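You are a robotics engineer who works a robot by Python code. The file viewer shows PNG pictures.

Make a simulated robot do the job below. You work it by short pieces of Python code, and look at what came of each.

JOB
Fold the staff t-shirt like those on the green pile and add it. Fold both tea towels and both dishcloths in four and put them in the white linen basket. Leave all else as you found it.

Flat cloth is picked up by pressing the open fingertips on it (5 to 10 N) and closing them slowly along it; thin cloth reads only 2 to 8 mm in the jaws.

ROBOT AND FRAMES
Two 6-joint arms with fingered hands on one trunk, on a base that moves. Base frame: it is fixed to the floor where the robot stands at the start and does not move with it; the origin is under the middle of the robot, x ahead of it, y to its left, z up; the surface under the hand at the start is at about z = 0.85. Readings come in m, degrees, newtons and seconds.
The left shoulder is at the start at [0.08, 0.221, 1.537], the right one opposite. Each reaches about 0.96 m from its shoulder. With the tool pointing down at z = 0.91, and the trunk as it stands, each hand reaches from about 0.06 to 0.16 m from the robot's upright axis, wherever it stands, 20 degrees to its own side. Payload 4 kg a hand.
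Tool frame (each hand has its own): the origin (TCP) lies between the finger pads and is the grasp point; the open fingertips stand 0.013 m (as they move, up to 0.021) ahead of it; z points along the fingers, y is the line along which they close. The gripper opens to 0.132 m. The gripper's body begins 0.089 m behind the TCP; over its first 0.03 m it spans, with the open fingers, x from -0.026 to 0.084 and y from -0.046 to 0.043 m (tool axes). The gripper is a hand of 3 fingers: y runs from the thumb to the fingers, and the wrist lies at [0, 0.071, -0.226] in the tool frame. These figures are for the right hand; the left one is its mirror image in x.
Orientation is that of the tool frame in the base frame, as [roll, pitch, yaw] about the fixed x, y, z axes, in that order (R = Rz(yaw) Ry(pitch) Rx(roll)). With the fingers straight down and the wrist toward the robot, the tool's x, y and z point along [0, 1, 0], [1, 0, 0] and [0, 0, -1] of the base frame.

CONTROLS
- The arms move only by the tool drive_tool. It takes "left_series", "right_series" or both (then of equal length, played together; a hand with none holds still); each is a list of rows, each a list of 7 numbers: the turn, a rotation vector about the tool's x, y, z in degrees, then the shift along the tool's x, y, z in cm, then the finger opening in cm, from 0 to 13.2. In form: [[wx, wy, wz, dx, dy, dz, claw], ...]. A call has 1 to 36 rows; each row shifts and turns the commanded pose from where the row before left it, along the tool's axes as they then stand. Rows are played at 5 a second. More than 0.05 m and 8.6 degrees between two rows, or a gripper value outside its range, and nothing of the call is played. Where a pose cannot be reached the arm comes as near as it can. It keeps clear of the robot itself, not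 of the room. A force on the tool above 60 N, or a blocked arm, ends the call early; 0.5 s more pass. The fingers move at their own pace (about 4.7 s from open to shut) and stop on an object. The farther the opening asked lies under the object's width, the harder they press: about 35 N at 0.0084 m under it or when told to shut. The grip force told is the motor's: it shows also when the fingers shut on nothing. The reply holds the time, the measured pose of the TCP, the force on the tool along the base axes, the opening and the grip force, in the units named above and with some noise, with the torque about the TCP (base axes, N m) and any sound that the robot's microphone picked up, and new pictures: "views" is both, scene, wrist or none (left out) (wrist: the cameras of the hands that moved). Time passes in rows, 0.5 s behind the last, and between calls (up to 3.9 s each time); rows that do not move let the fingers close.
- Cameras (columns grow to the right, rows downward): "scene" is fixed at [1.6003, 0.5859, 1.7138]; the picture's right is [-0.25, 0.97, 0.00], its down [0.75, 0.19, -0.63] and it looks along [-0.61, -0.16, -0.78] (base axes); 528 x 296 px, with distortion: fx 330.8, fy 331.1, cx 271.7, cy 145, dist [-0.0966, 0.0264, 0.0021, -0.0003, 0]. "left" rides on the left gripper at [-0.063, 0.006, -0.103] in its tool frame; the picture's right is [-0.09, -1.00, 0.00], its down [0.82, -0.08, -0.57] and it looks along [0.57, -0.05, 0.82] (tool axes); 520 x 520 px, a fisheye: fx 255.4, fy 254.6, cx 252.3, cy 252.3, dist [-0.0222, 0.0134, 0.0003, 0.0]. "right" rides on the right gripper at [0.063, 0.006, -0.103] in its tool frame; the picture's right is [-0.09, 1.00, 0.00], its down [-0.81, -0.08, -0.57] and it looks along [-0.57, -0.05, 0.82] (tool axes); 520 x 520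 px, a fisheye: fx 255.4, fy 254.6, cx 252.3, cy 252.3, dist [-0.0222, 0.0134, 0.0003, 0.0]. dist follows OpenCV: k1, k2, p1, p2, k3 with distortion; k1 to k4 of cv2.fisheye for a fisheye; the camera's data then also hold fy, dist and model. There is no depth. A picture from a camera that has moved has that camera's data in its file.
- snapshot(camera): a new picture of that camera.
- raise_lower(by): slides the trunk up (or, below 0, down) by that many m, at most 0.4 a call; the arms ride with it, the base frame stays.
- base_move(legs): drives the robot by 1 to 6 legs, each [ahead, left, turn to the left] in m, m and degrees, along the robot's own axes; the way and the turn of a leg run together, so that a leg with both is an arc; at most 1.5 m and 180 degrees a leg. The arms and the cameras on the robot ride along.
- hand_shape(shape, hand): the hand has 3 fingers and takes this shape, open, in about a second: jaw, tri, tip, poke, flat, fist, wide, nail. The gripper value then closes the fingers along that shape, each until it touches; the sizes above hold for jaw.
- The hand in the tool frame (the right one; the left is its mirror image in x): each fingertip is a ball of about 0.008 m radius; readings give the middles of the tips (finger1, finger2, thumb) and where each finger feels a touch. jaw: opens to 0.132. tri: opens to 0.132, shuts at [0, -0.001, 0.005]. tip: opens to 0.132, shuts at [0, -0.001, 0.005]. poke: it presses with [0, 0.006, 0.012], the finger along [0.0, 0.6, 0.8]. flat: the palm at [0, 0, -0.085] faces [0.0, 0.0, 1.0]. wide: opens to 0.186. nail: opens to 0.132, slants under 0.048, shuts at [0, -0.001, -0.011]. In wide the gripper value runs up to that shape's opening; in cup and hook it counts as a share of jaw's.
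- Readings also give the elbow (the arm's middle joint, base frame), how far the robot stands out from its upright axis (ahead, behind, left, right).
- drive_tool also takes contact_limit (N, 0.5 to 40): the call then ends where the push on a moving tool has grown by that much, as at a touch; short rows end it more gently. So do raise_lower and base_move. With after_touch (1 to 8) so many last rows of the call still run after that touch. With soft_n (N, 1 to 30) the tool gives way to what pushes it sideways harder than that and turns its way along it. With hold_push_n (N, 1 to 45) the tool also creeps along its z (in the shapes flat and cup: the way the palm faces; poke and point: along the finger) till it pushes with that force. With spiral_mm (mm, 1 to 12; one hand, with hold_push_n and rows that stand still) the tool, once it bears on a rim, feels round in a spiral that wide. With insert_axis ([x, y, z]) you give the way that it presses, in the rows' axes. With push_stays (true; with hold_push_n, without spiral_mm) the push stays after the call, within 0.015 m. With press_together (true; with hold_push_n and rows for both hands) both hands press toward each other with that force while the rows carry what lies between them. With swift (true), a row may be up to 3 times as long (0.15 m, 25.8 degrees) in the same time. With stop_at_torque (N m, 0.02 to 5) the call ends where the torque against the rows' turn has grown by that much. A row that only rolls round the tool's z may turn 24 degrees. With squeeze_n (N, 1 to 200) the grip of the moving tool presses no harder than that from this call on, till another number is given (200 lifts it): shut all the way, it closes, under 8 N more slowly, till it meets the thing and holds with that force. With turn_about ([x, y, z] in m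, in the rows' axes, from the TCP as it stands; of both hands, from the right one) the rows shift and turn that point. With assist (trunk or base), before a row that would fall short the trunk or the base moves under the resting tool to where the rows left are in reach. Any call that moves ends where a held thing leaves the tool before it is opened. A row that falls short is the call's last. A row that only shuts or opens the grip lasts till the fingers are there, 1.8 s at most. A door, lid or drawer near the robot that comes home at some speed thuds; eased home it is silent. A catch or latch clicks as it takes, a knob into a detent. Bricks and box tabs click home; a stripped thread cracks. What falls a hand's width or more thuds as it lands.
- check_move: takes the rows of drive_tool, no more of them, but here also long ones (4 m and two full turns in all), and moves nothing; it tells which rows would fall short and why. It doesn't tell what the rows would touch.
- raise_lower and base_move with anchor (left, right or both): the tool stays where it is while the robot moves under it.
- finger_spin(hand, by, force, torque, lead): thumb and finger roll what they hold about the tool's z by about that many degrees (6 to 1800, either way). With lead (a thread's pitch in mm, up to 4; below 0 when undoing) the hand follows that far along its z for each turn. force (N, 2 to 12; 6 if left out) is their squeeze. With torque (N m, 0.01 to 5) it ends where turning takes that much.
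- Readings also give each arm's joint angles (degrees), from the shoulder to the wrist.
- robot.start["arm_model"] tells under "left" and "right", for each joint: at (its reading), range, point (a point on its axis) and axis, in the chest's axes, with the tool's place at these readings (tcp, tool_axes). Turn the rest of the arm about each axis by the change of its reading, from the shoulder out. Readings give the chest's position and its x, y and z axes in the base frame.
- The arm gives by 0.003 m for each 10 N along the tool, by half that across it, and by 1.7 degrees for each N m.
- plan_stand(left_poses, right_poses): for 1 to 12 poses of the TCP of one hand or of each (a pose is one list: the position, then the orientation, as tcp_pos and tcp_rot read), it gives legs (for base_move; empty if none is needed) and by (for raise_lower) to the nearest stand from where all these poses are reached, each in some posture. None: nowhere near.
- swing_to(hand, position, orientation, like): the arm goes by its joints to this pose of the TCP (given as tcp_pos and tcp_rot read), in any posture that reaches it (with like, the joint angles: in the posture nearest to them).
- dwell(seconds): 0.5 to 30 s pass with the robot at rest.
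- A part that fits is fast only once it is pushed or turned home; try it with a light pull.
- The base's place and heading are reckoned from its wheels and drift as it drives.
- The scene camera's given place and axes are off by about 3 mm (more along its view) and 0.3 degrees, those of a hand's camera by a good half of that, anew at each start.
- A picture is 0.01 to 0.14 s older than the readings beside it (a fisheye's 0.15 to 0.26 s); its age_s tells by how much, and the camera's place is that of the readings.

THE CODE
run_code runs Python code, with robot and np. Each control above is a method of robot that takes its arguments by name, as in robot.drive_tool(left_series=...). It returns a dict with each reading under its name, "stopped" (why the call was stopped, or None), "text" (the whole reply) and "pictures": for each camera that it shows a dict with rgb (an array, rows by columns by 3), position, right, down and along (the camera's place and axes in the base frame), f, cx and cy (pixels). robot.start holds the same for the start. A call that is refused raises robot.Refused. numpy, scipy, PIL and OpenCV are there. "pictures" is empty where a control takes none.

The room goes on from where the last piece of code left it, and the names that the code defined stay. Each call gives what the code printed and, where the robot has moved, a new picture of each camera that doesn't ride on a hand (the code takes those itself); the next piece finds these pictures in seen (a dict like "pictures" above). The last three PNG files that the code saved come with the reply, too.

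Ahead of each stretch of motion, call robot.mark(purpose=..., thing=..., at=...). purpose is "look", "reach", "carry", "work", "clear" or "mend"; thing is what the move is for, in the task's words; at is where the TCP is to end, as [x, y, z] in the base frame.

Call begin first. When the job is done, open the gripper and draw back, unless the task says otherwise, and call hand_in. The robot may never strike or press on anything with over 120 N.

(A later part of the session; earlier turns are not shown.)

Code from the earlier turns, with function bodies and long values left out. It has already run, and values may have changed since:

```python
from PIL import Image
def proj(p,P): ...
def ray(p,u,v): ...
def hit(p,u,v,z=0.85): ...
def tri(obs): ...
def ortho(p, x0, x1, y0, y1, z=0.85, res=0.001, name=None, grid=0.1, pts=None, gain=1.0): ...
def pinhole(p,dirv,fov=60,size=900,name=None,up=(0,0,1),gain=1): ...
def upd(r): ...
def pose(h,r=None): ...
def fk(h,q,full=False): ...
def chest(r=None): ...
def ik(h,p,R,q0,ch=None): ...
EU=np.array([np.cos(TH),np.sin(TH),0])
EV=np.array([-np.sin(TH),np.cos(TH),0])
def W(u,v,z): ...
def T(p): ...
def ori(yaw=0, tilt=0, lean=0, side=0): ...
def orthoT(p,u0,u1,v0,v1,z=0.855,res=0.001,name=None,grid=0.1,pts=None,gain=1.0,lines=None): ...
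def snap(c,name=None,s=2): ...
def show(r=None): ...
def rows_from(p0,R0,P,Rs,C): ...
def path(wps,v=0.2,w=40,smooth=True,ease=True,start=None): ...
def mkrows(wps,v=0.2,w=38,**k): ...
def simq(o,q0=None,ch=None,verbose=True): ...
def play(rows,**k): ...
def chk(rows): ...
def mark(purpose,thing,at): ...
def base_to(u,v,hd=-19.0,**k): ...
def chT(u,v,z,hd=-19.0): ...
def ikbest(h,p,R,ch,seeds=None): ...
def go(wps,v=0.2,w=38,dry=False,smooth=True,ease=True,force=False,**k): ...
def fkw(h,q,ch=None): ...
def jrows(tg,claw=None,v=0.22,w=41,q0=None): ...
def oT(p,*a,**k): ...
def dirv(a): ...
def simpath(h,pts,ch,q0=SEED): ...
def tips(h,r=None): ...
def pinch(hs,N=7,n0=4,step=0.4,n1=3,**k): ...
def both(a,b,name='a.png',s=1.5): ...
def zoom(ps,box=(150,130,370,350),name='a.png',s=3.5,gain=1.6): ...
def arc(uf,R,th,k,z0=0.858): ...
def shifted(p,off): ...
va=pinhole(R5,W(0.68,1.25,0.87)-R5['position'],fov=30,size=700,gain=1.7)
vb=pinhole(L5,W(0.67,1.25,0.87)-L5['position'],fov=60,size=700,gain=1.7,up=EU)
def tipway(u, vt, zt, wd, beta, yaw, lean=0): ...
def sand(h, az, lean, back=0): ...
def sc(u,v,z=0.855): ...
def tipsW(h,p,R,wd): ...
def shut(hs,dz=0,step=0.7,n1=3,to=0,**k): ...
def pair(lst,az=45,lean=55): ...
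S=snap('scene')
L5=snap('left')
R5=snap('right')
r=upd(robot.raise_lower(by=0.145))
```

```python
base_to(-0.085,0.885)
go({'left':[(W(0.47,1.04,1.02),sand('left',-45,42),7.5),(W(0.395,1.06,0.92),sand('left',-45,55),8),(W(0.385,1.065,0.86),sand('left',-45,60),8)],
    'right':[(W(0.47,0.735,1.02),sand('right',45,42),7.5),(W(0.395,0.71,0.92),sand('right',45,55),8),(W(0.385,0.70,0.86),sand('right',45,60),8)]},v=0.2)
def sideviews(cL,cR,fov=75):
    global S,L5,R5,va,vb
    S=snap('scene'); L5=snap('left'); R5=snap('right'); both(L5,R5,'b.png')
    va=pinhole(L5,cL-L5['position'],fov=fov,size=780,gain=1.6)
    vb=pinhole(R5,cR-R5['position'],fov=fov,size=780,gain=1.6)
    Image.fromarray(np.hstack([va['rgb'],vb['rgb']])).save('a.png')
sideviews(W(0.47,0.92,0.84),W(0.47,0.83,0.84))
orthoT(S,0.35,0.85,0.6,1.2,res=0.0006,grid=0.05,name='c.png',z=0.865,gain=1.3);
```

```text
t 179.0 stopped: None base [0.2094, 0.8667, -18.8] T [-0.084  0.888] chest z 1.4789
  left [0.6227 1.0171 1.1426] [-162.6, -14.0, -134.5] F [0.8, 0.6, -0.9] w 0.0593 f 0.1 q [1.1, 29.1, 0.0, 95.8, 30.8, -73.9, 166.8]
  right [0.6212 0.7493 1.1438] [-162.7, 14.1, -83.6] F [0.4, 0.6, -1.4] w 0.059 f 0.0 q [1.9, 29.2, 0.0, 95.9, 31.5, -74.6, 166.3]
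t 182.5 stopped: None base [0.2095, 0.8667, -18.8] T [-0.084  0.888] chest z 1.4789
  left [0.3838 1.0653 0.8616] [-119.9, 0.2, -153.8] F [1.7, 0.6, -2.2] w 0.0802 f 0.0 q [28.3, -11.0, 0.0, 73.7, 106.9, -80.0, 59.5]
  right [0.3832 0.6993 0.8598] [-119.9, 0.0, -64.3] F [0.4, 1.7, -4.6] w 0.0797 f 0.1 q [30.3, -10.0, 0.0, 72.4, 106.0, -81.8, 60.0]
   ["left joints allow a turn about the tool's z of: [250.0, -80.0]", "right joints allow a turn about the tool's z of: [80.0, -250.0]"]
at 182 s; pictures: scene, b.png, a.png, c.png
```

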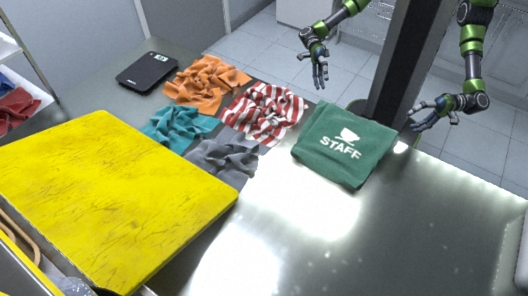

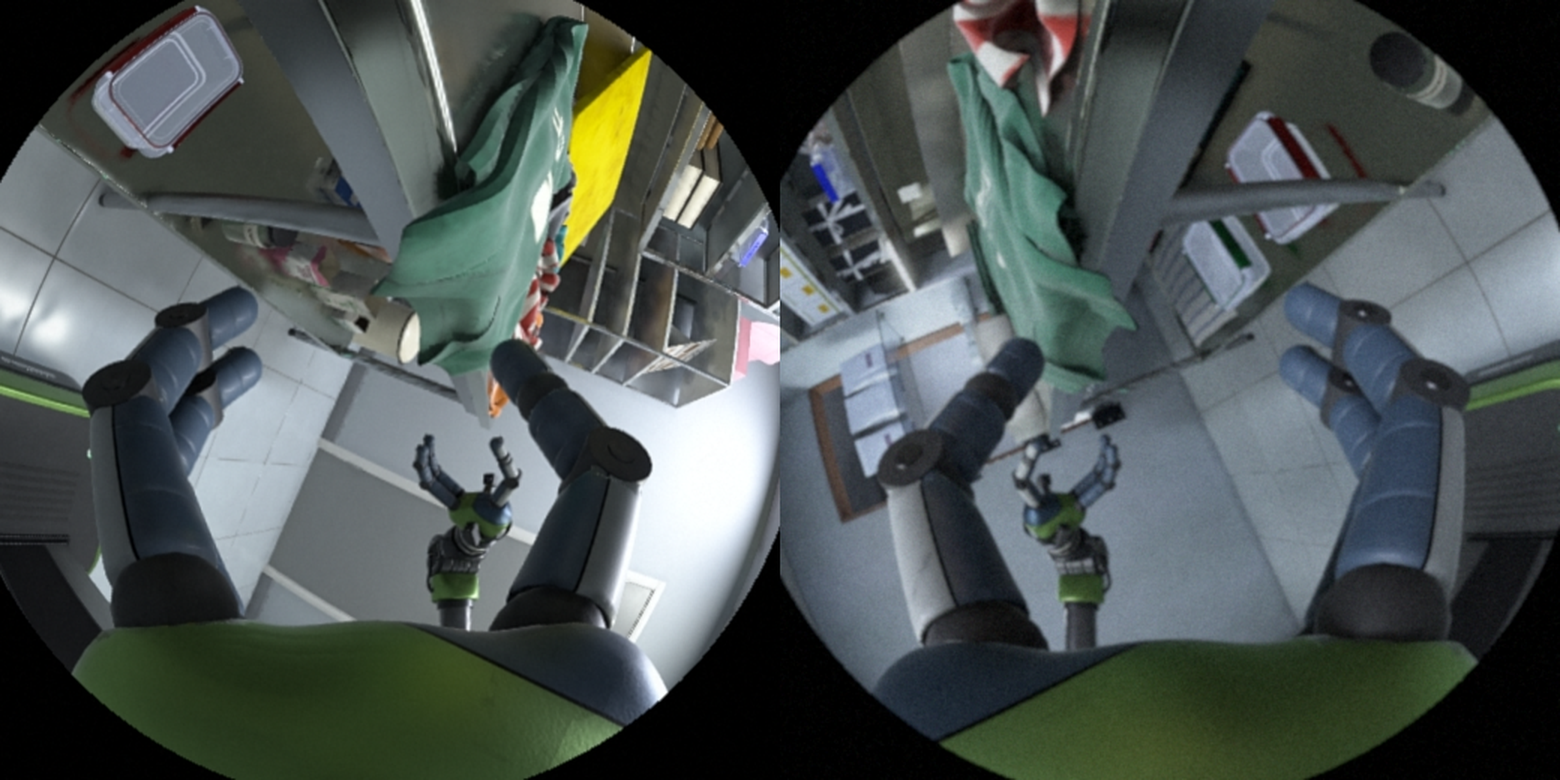

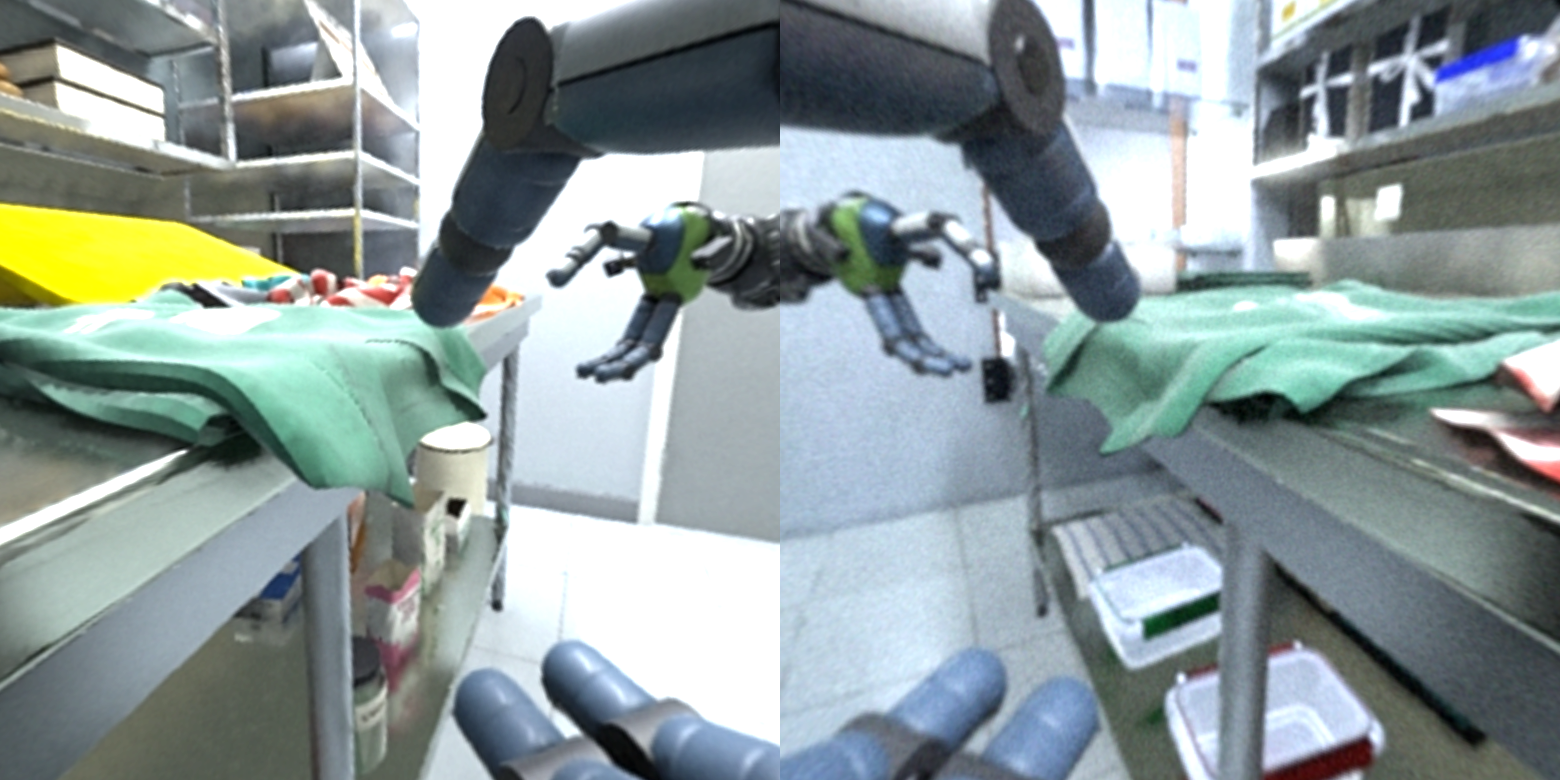

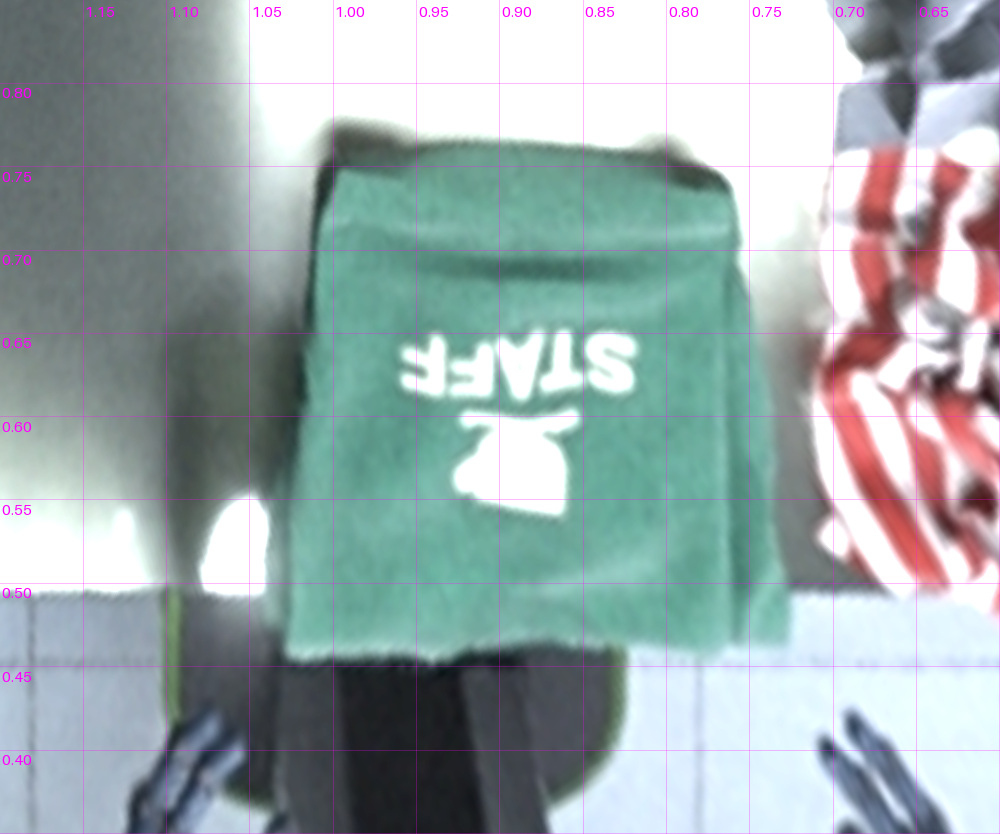

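```python
def snapavg(c,n=5):
    ps=[snap(c) for _ in range(n)]; p=dict(ps[-1]); p['rgb']=np.mean([q['rgb'] for q in ps],0).astype(np.uint8); return p
L5=snapavg('left'); R5=snapavg('right'); S=snapavg('scene')
va=pinhole(L5,W(0.49,1.01,0.85)-L5['position'],fov=45,size=780,gain=1.7)
vb=pinhole(R5,W(0.49,0.76,0.85)-R5['position'],fov=45,size=780,gain=1.7)
Image.fromarray(np.hstack([va['rgb'],vb['rgb']])).save('a.png')
vc=pinhole(S,W(0.58,0.87,0.87)-S['position'],fov=22,size=1000,gain=1.5,name='b.png')
print(T(L5['position']),T(R5['position']))
```

```text
[0.3632349  1.17380847 0.908     ] [0.36090052 0.58962111 0.9051    ]
at 182 s; pictures: a.png, b.png
```

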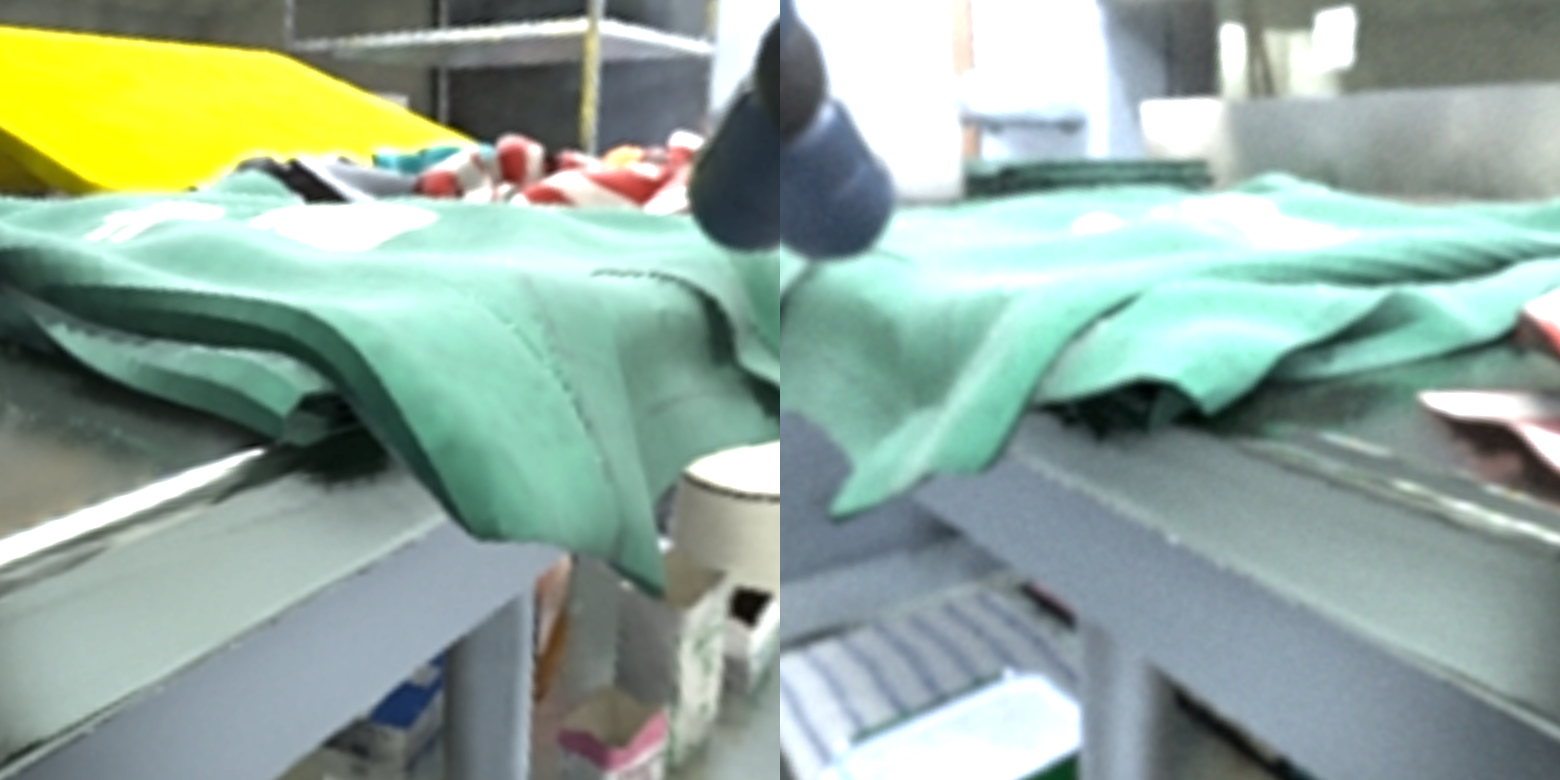

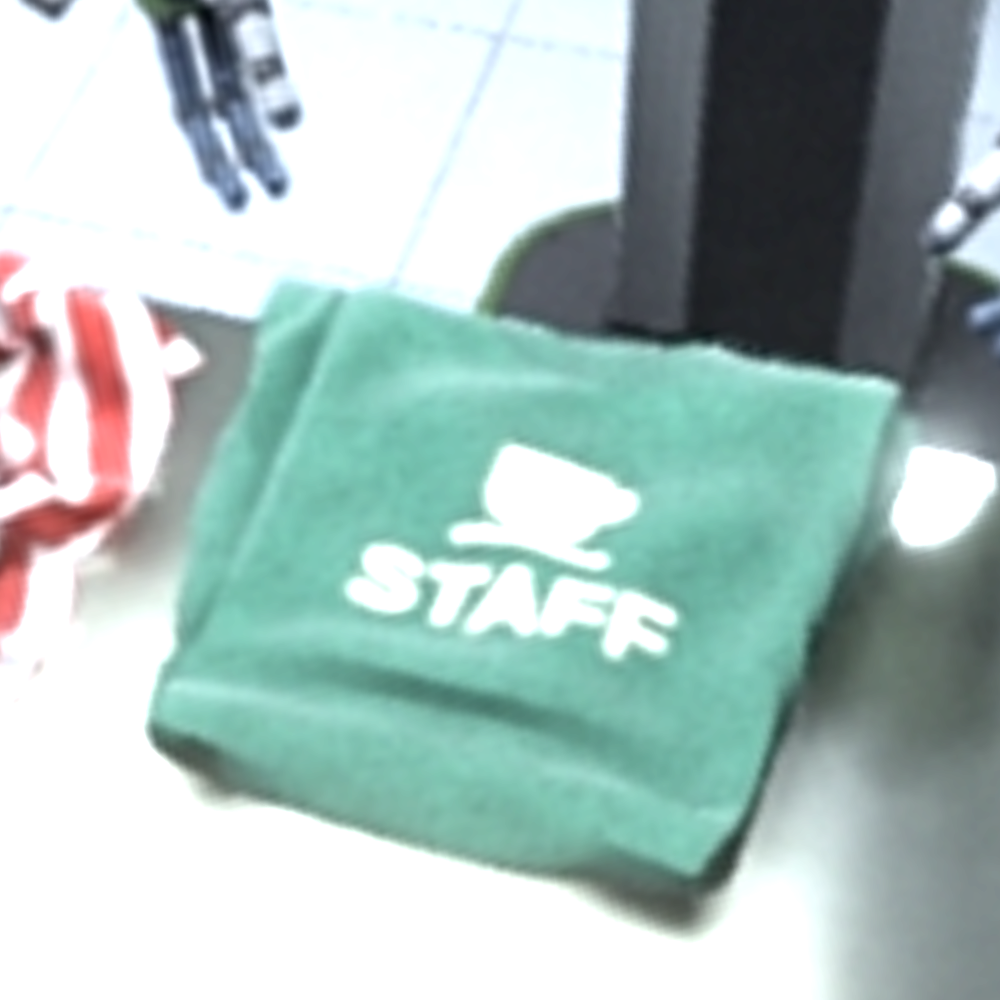

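```python
for nm,obs in [('hemR',[(vb,427,412),(vc,262,325)]),('hemRtop',[(vb,375,380),(vc,280,283)]),('shoulderL',[(va,475,538),(vc,897,385)]),('hemL',[(va,280,440),(vc,885,470)]),('collarL',[(va,662,595),(L5,*proj(L5,va['position']+ray(va,662,595)))])][:4]:
    X,e=tri(obs); print(nm,np.round(T(X),3),e)
for nm,p,u,v in [('hemR',vb,427,412),('hemR side',vb,500,380),('hemR side2',vb,730,335),('hemL',va,280,440),('hemL side',va,120,385)]:
    print(nm,[np.round(T(hit(p,u,v,z)),3).tolist() for z in (0.852,0.857)])
def hitu(p,u,v,U):
    d=ray(p,u,v); t=(U-p['position']@EU)/(d@EU); return T(p['position']+t*d)
def hitv(p,u,v,V):
    d=ray(p,u,v); t=(V-p['position']@EV)/(d@EV); return T(p['position']+t*d)
print('shR',[np.round(hitv(vb,205,470,V),3) for V in (0.77,0.785,0.80)],'colR',np.round(hitv(vb,55,517,0.82),3))
print('shL',[np.round(hitv(va,475,538,V),3) for V in (1.015,1.03)],'colL',np.round(hitv(va,662,595,0.98),3))
print('edge',np.round(T(hit(va,20,555,0.85)),3),np.round(T(hit(vb,760,520,0.85)),3))
```

```text
hemR [0.48  0.727 0.852] [array([22.1,  9.2]), array([ 8.1, -5.6])]
hemRtop [0.463 0.728 0.862] [array([4.8, 2.3]), array([ 1.6, -1.3])]
shoulderL [0.443 1.033 0.841] [array([ 42.5, -31.9]), array([ 9.8, 18. ])]
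hemL [0.497 1.034 0.845] [array([ 16.7, -11.2]), array([5.3, 7.7])]
hemR [[0.48, 0.735, 0.852], [0.469, 0.721, 0.857]]
hemR side [[0.512, 0.746, 0.852], [0.497, 0.731, 0.857]]
hemR side2 [[0.603, 0.745, 0.852], [0.581, 0.73, 0.857]]
hemL [[0.481, 1.055, 0.852], [0.47, 1.066, 0.857]]
hemL side [[0.536, 1.05, 0.852], [0.521, 1.061, 0.857]]
shR [array([0.447, 0.77 , 0.837]), array([0.454, 0.785, 0.831]), array([0.461, 0.8  , 0.825])] colR [0.428 0.82  0.814]
shL [array([0.463, 1.015, 0.823]), array([0.454, 1.03 , 0.831])] colL [0.434 0.98  0.804]
edge [0.478 1.11  0.85 ] [0.487 0.663 0.85 ]
at 182 s; pictures: none, as the robot has not moved
```

```python
def byfinger(h,f,R,wd):
    # TCP so that the middle of the two fingertips is at f (table frame)
    return (W(*f)-R.apply([0,wd/200+0.0085,0.0046]),R,wd)
o1=sand('left',-50,68)
wp={'left':[byfinger('left',(0.385,0.90,0.788),o1,11),byfinger('left',(0.415,0.85,0.783),o1,11),byfinger('left',(0.453,0.815,0.788),o1,11),byfinger('left',(0.453,0.815,0.838),o1,7.5)]}
for w_ in wp['left']: print(np.round([T(x) for x in tipsW('left',*w_)],3).tolist())
mark('mend','staff t-shirt',wp['left'][-1][0])
go(wp,v=[0.15,0.1,0.07,0.035])
sideviews(W(0.47,0.80,0.85),W(0.47,0.80,0.85),fov=50)
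```

```text
[[0.394, 0.908, 0.788], [0.376, 0.892, 0.788], [0.415, 0.864, 0.906]]
[[0.424, 0.858, 0.783], [0.406, 0.842, 0.783], [0.445, 0.814, 0.901]]
[[0.462, 0.823, 0.788], [0.444, 0.807, 0.788], [0.483, 0.779, 0.906]]
[[0.462, 0.823, 0.838], [0.444, 0.807, 0.838], [0.475, 0.789, 0.924]]
t 186.9 stopped: None base [0.2095, 0.8667, -18.8] T [-0.084  0.888] chest z 1.4789
  left [0.4601 0.8044 0.8818] [-112.1, -0.1, -159.0] F [1.2, 0.4, -2.3] w 0.0708 f 0.1 q [-21.6, 3.0, 0.0, 56.7, 146.8, -55.4, 29.9]
  right [0.3839 0.6992 0.86  ] [-119.9, 0.0, -64.2] F [-0.1, 1.2, -3.8] w 0.0797 f 0.1 q [30.2, -10.0, 0.0, 72.6, 106.1, -81.8, 60.0]
   ["left joints allow a turn about the tool's z of: [310.0, -20.0]"]
at 187 s; pictures: scene, b.png, a.png
```

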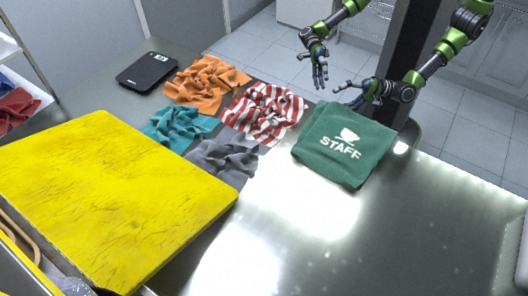

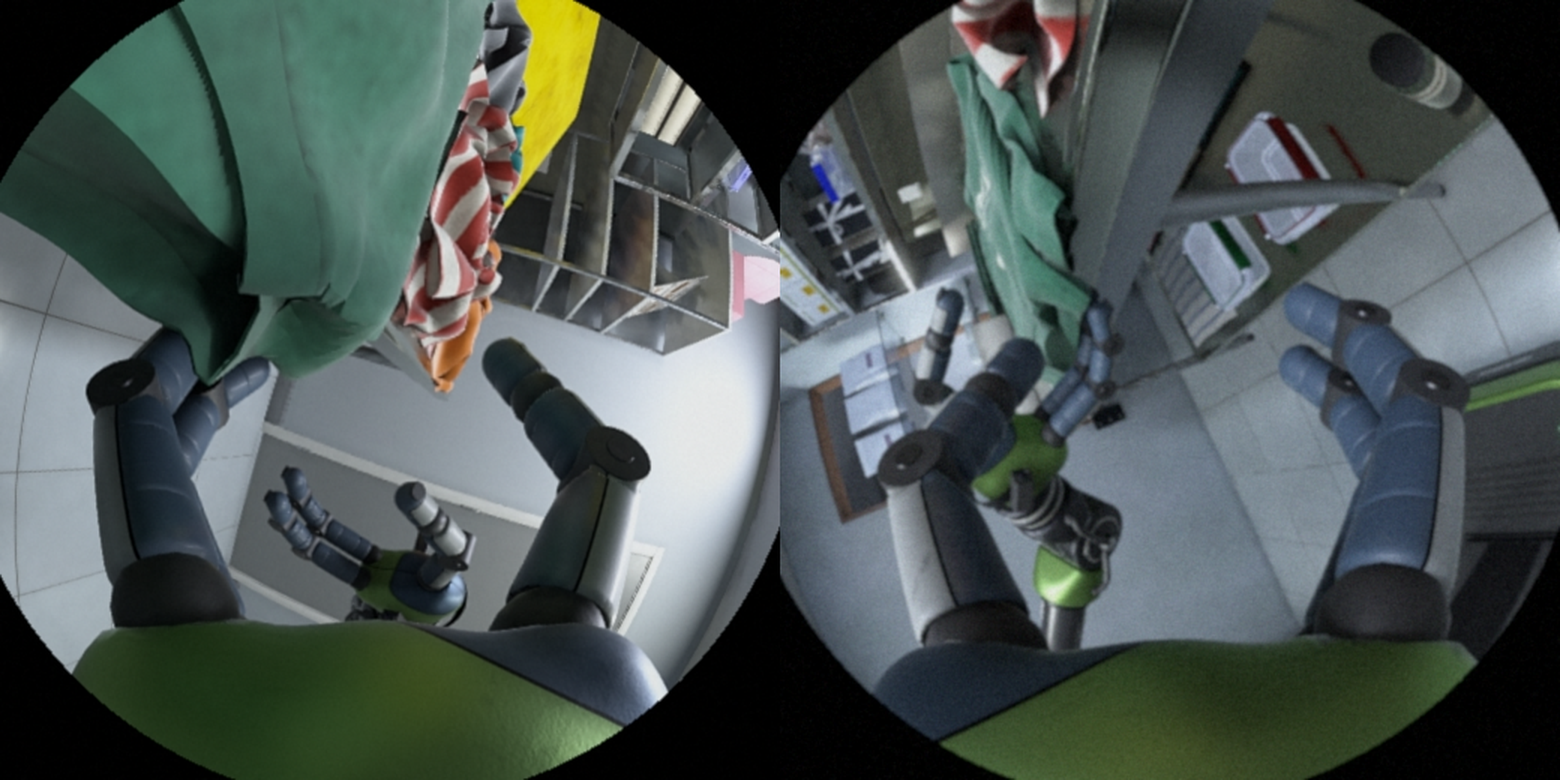

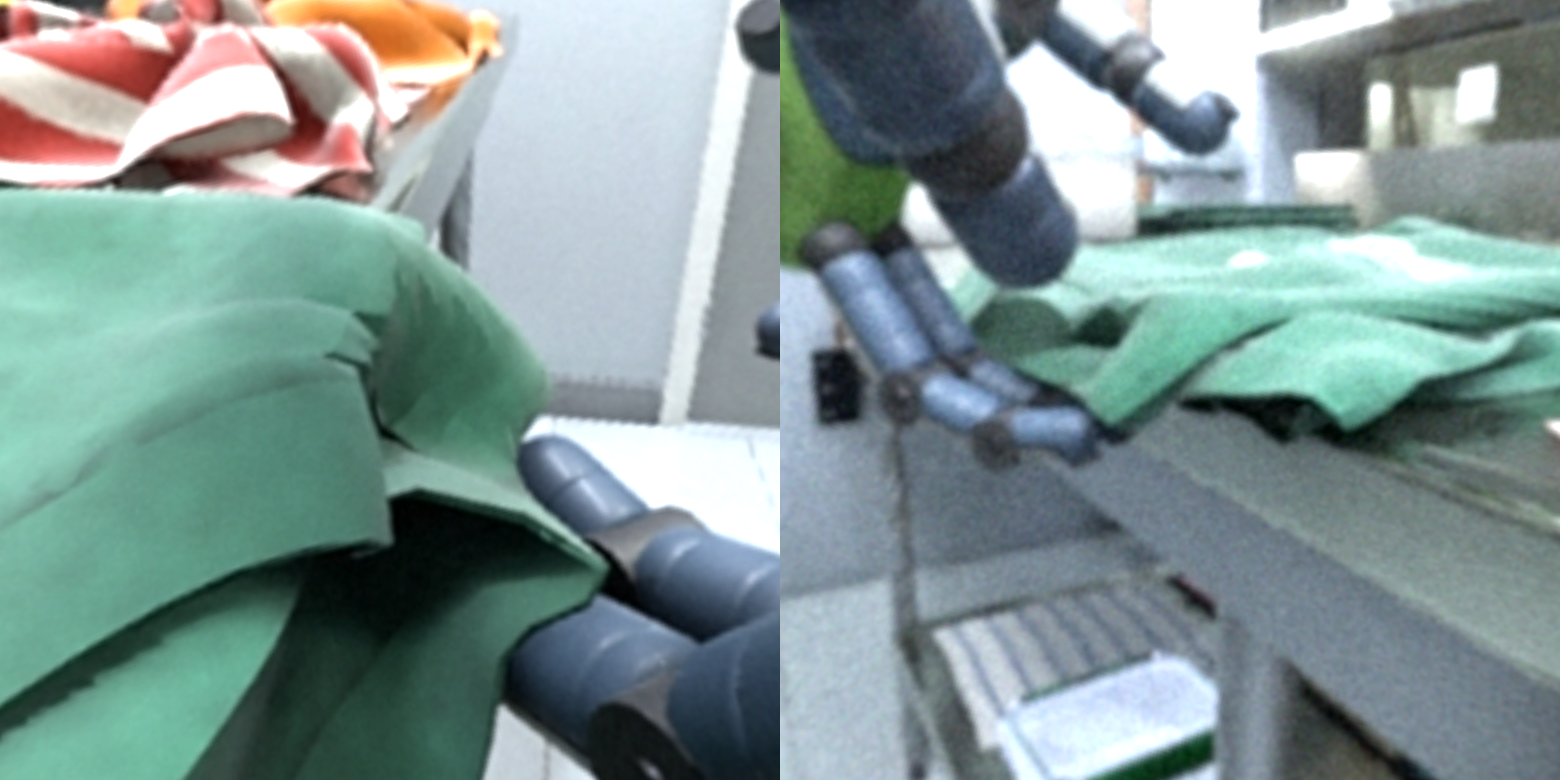

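```python
wp={'left':[byfinger('left',(0.460,0.818,0.846),o1,4.5),byfinger('left',(0.461,0.819,0.853),o1,1.5),byfinger('left',(0.461,0.819,0.856),o1,0)]}
rows,o=mkrows(wp,v=0.009,ease=False); rows['left']+= [[0,0,0,0,0,0,0]]*3
print(len(rows['left'])); r=play(rows); show(r)
o2=sand('left',-50,55)
go({'left':[(W(0.470,0.82,0.92),sand('left',-50,62),0),(W(0.51,0.825,1.0),o2,0)]},v=0.1)
sideviews(W(0.50,0.80,0.88),W(0.50,0.80,0.88),fov=60)
```

```text
17
t 191.6 stopped: None base [0.2095, 0.8667, -18.8] T [-0.084  0.888] chest z 1.4789
  left [0.46   0.8198 0.8659] [-112.0, -0.1, -159.0] F [1.7, 0.6, -2.2] w 0.0115 f 34.4 q [-19.1, 4.3, 0.0, 51.8, 145.7, -59.7, 29.5]
  right [0.3838 0.6991 0.8601] [-119.8, 0.1, -64.2] F [0.0, 1.4, -3.9] w 0.0797 f 0.0 q [30.2, -10.1, 0.0, 72.6, 106.1, -81.8, 60.0]
   ['left_mean force: [1.54, 0.46, -2.42]', 'right_mean force: [0.09, 1.43, -3.78]', "left joints allow a turn about the tool's z of: [300.0, -20.0]"]
t 195.0 stopped: None base [0.2095, 0.8667, -18.8] T [-0.084  0.888] chest z 1.4789
  left [0.5087 0.8244 0.9994] [-124.8, 0.4, -159.2] F [1.3, 1.0, -2.1] w 0.0115 f 34.8 q [-16.8, 0.2, 0.0, 90.5, 98.3, -33.6, 83.1]
  right [0.3838 0.6992 0.8601] [-119.9, 0.0, -64.2] F [0.1, 1.4, -3.5] w 0.0797 f 0.0 q [30.2, -10.1, 0.0, 72.6, 106.1, -81.8, 60.0]
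   ["left joints allow a turn about the tool's z of: [310.0, -30.0]"]
at 196 s; pictures: scene, b.png, a.png
```

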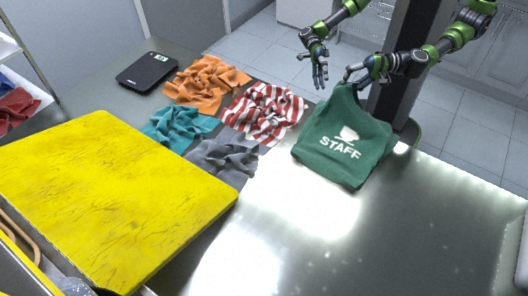

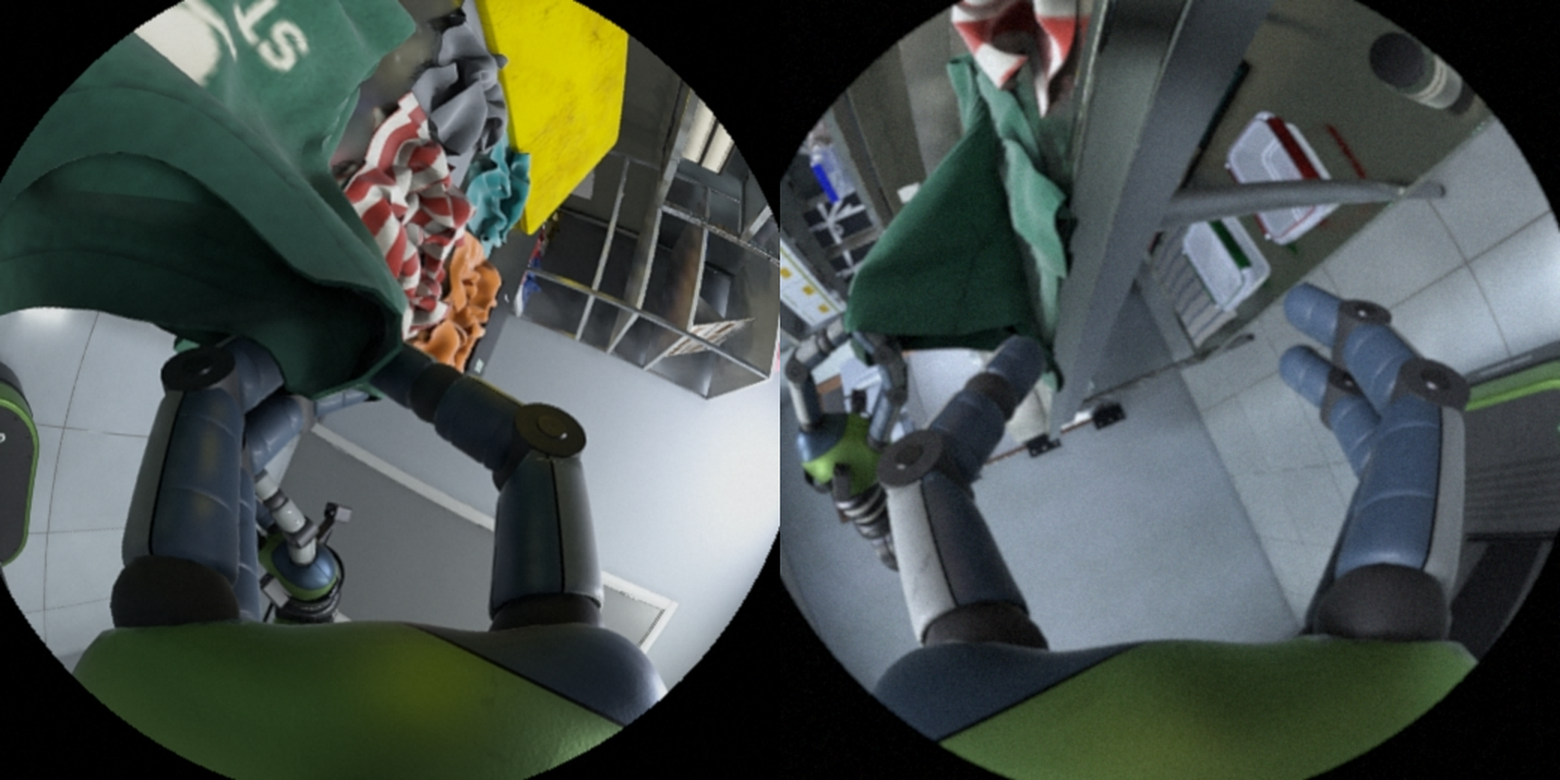

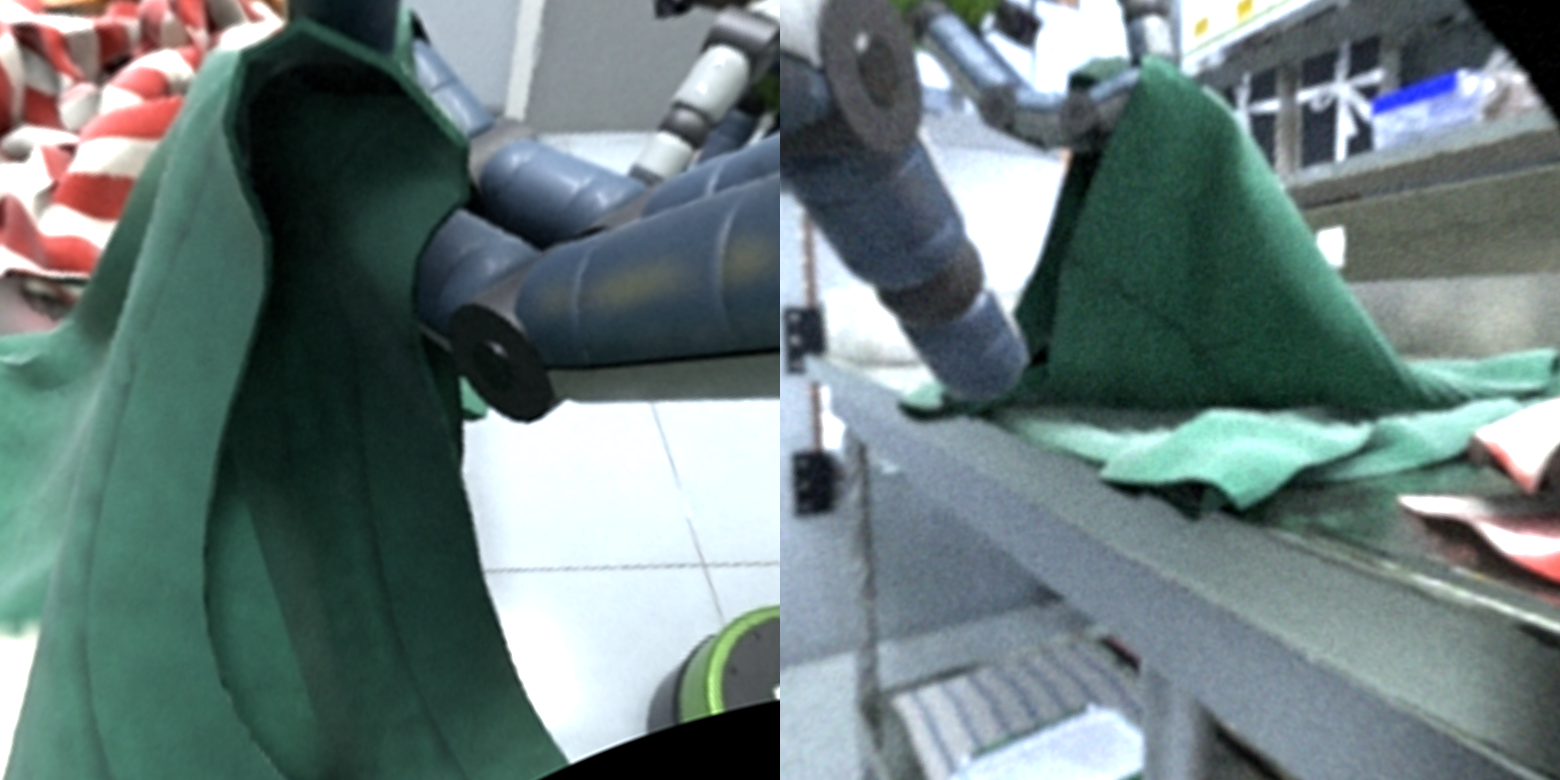

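```python
vb0=vb
o3=sand('right',35,55)
mark('mend','staff t-shirt',W(0.435,0.755,0.875))
go({'right':[(W(0.435,0.755,0.875),o3,4)]},v=0.1)
R5=snapavg('right',3); S=snapavg('scene',3)
vb=pinhole(R5,W(0.49,0.78,0.86)-R5['position'],fov=55,size=800,gain=1.7)
vc=pinhole(S,W(0.5,0.78,0.87)-S['position'],fov=12,size=800,gain=1.5)
Image.fromarray(np.hstack([vb['rgb'],vc['rgb']])).save('a.png')
```

```text
t 197.3 stopped: None base [0.2095, 0.8667, -18.8] T [-0.084  0.888] chest z 1.4789
  left [0.5086 0.8244 0.9995] [-124.8, 0.4, -159.2] F [1.2, 0.9, -2.3] w 0.0115 f 35.4 q [-16.8, 0.2, 0.0, 90.5, 98.3, -33.6, 83.1]
  right [0.4351 0.755  0.875 ] [-124.9, 0.1, -73.9] F [0.0, 1.5, -2.0] w 0.0346 f 0.1 q [9.3, -13.2, 0.0, 82.1, 116.0, -50.9, 57.4]
   ["right joints allow a turn about the tool's z of: [50.0, -280.0]"]
at 198 s; pictures: scene, a.png
```

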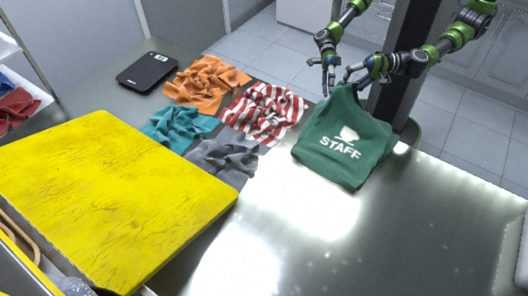

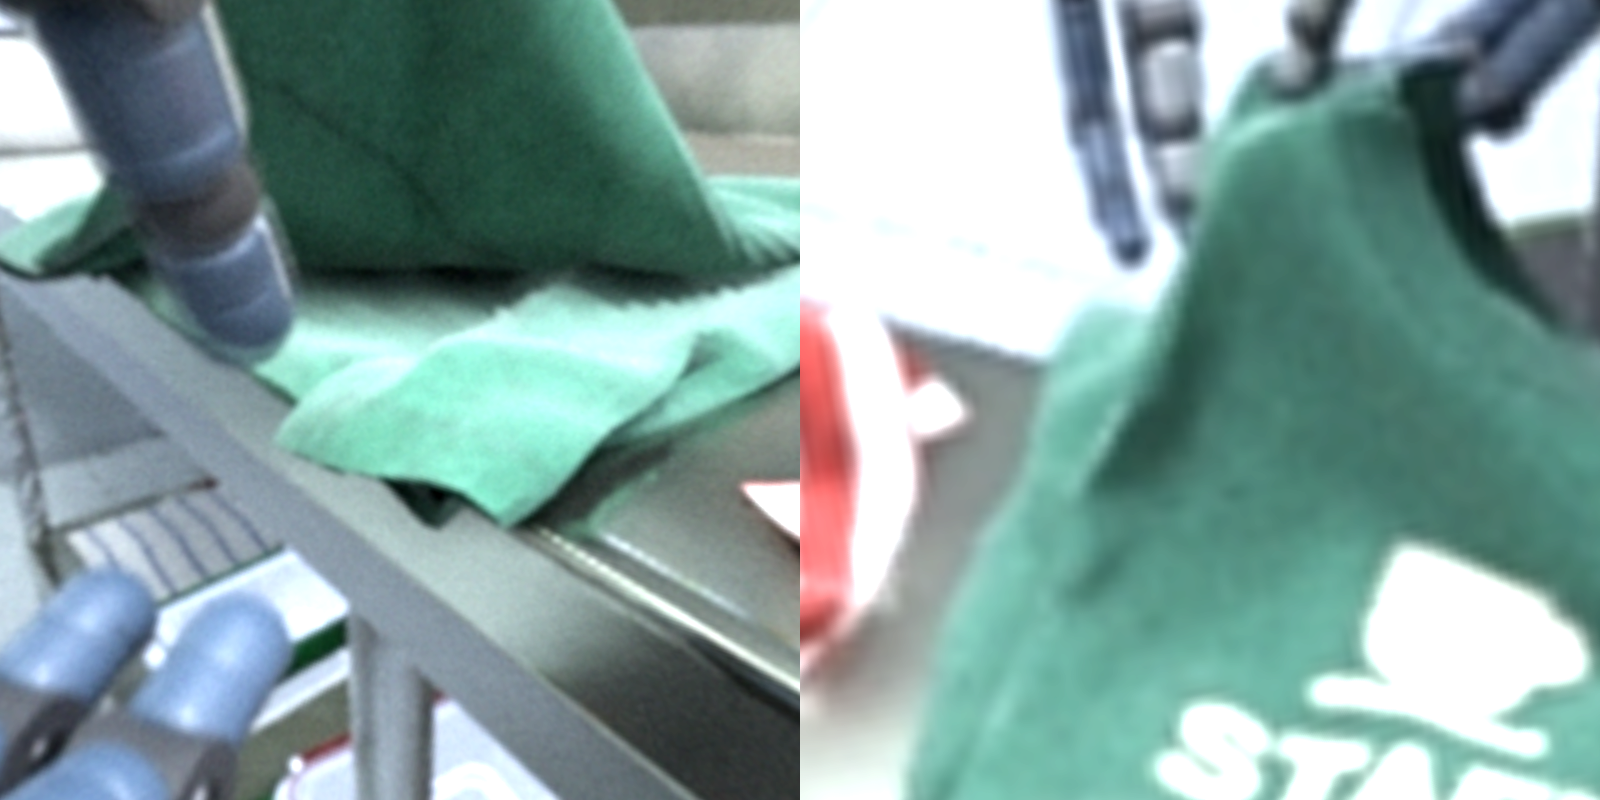

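```python
for nm,obs in [('inner',[(vb0,323,478),(vb,275,440)]),('outer',[(vb0,460,510),(vb,507,526)]),('under',[(vb0,420,518),(vb,438,526)]),('hump',[(vb0,440,410),(vb,465,335)]),('arch',[(vb0,432,485),(vb,440,485)]),('hump2',[(vb0,600,418),(vb,705,333)])]:
    X,e=tri(obs); print(nm,np.round(T(X),3),e)
print('base hem',np.round(T(hit(vb,290,398,0.853)),3),np.round(T(hit(vb,255,368,0.853)),3),np.round(T(hit(vb,140,300,0.853)),3),'edge',np.round(T(hit(vb,760,665,0.85)),3),np.round(T(hit(vb,560,548,0.85)),3))
print(tips('right'))
```

```text
inner [0.465 0.791 0.853] [array([-3.3, -0.4]), array([5.2, 0.4])]
outer [0.484 0.738 0.851] [array([ 0.4, -0.1]), array([-0.6,  0.2])]
under [0.479 0.752 0.846] [array([-0.6,  0.1]), array([ 0.9, -0.1])]
hump [0.501 0.771 0.875] [array([-0.8,  0.2]), array([ 1.3, -0.3])]
arch [0.479 0.749 0.857] [array([-6.4,  0.7]), array([10.2, -1.1])]
hump2 [0.559 0.751 0.87 ] [array([-1.1,  0.8]), array([ 1.9, -1.1])]
base hem [0.478 0.81  0.853] [0.48  0.834 0.853] [0.477 0.918 0.853] edge [0.49  0.692 0.85 ] [0.488 0.729 0.85 ]
[[0.43375222 0.73990918 0.85205014]
 [0.42000516 0.75897176 0.85168108]
 [0.44708394 0.76337436 0.890892  ]]
at 198 s; pictures: none, as the robot has not moved
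```

```python
o4=ori(-95,0,26)
mark('mend','staff t-shirt',W(0.502,0.771,0.871))
go({'left':[(W(0.57,0.84,1.055),sand('left',-50,52),0),(W(0.615,0.85,1.075),sand('left',-50,50),0)],'right':[(W(0.47,0.755,0.915),ori(-112,0,32,12),3.4),(W(0.497,0.770,0.897),o4,3.4)]},v=0.1)
go({'right':[(W(0.502,0.771,0.872),o4,3.4)]},v=0.05)
R5=snapavg('right',3); L5=snap('left'); both(L5,R5,'b.png'); zoom([R5],box=(100,90,420,410),s=3,name='a.png')
print(tips('right'))
```

```text
t 201.2 stopped: None base [0.2095, 0.8667, -18.8] T [-0.084  0.888] chest z 1.4789
  left [0.6161 0.8507 1.0756] [-130.1, -0.1, -159.2] F [1.1, 1.1, -2.3] w 0.0115 f 35.3 q [-10.6, 16.5, 0.0, 86.1, 75.1, -41.0, 109.5]
  right [0.4966 0.7707 0.8977] [-177.8, -26.1, -24.3] F [-0.6, 1.5, -0.6] w 0.0338 f 0.0 q [-5.0, 1.9, 0.0, 93.3, 40.7, -67.8, 83.4]
   ["left joints allow a turn about the tool's z of: [310.0, -30.0]", "right joints allow a turn about the tool's z of: [60.0, -280.0]"]
t 202.6 stopped: None base [0.2095, 0.8667, -18.8] T [-0.084  0.888] chest z 1.4789
  left [0.6159 0.8506 1.0754] [-130.1, -0.1, -159.1] F [1.0, 1.0, -2.1] w 0.0115 f 35.3 q [-10.7, 16.5, 0.0, 86.1, 75.1, -41.0, 109.4]
  right [0.5022 0.7707 0.8722] [-177.7, -26.1, -24.3] F [0.4, 1.6, 0.5] w 0.0338 f 0.0 q [-4.9, 3.0, 0.0, 87.8, 42.1, -64.5, 80.1]
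   ["right joints allow a turn about the tool's z of: [60.0, -280.0]"]
[[0.51308915 0.74415347 0.87247305]
 [0.49190164 0.74684156 0.86149109]
 [0.50530105 0.79633052 0.86927303]]
at 203 s; pictures: scene, b.png, a.png
```

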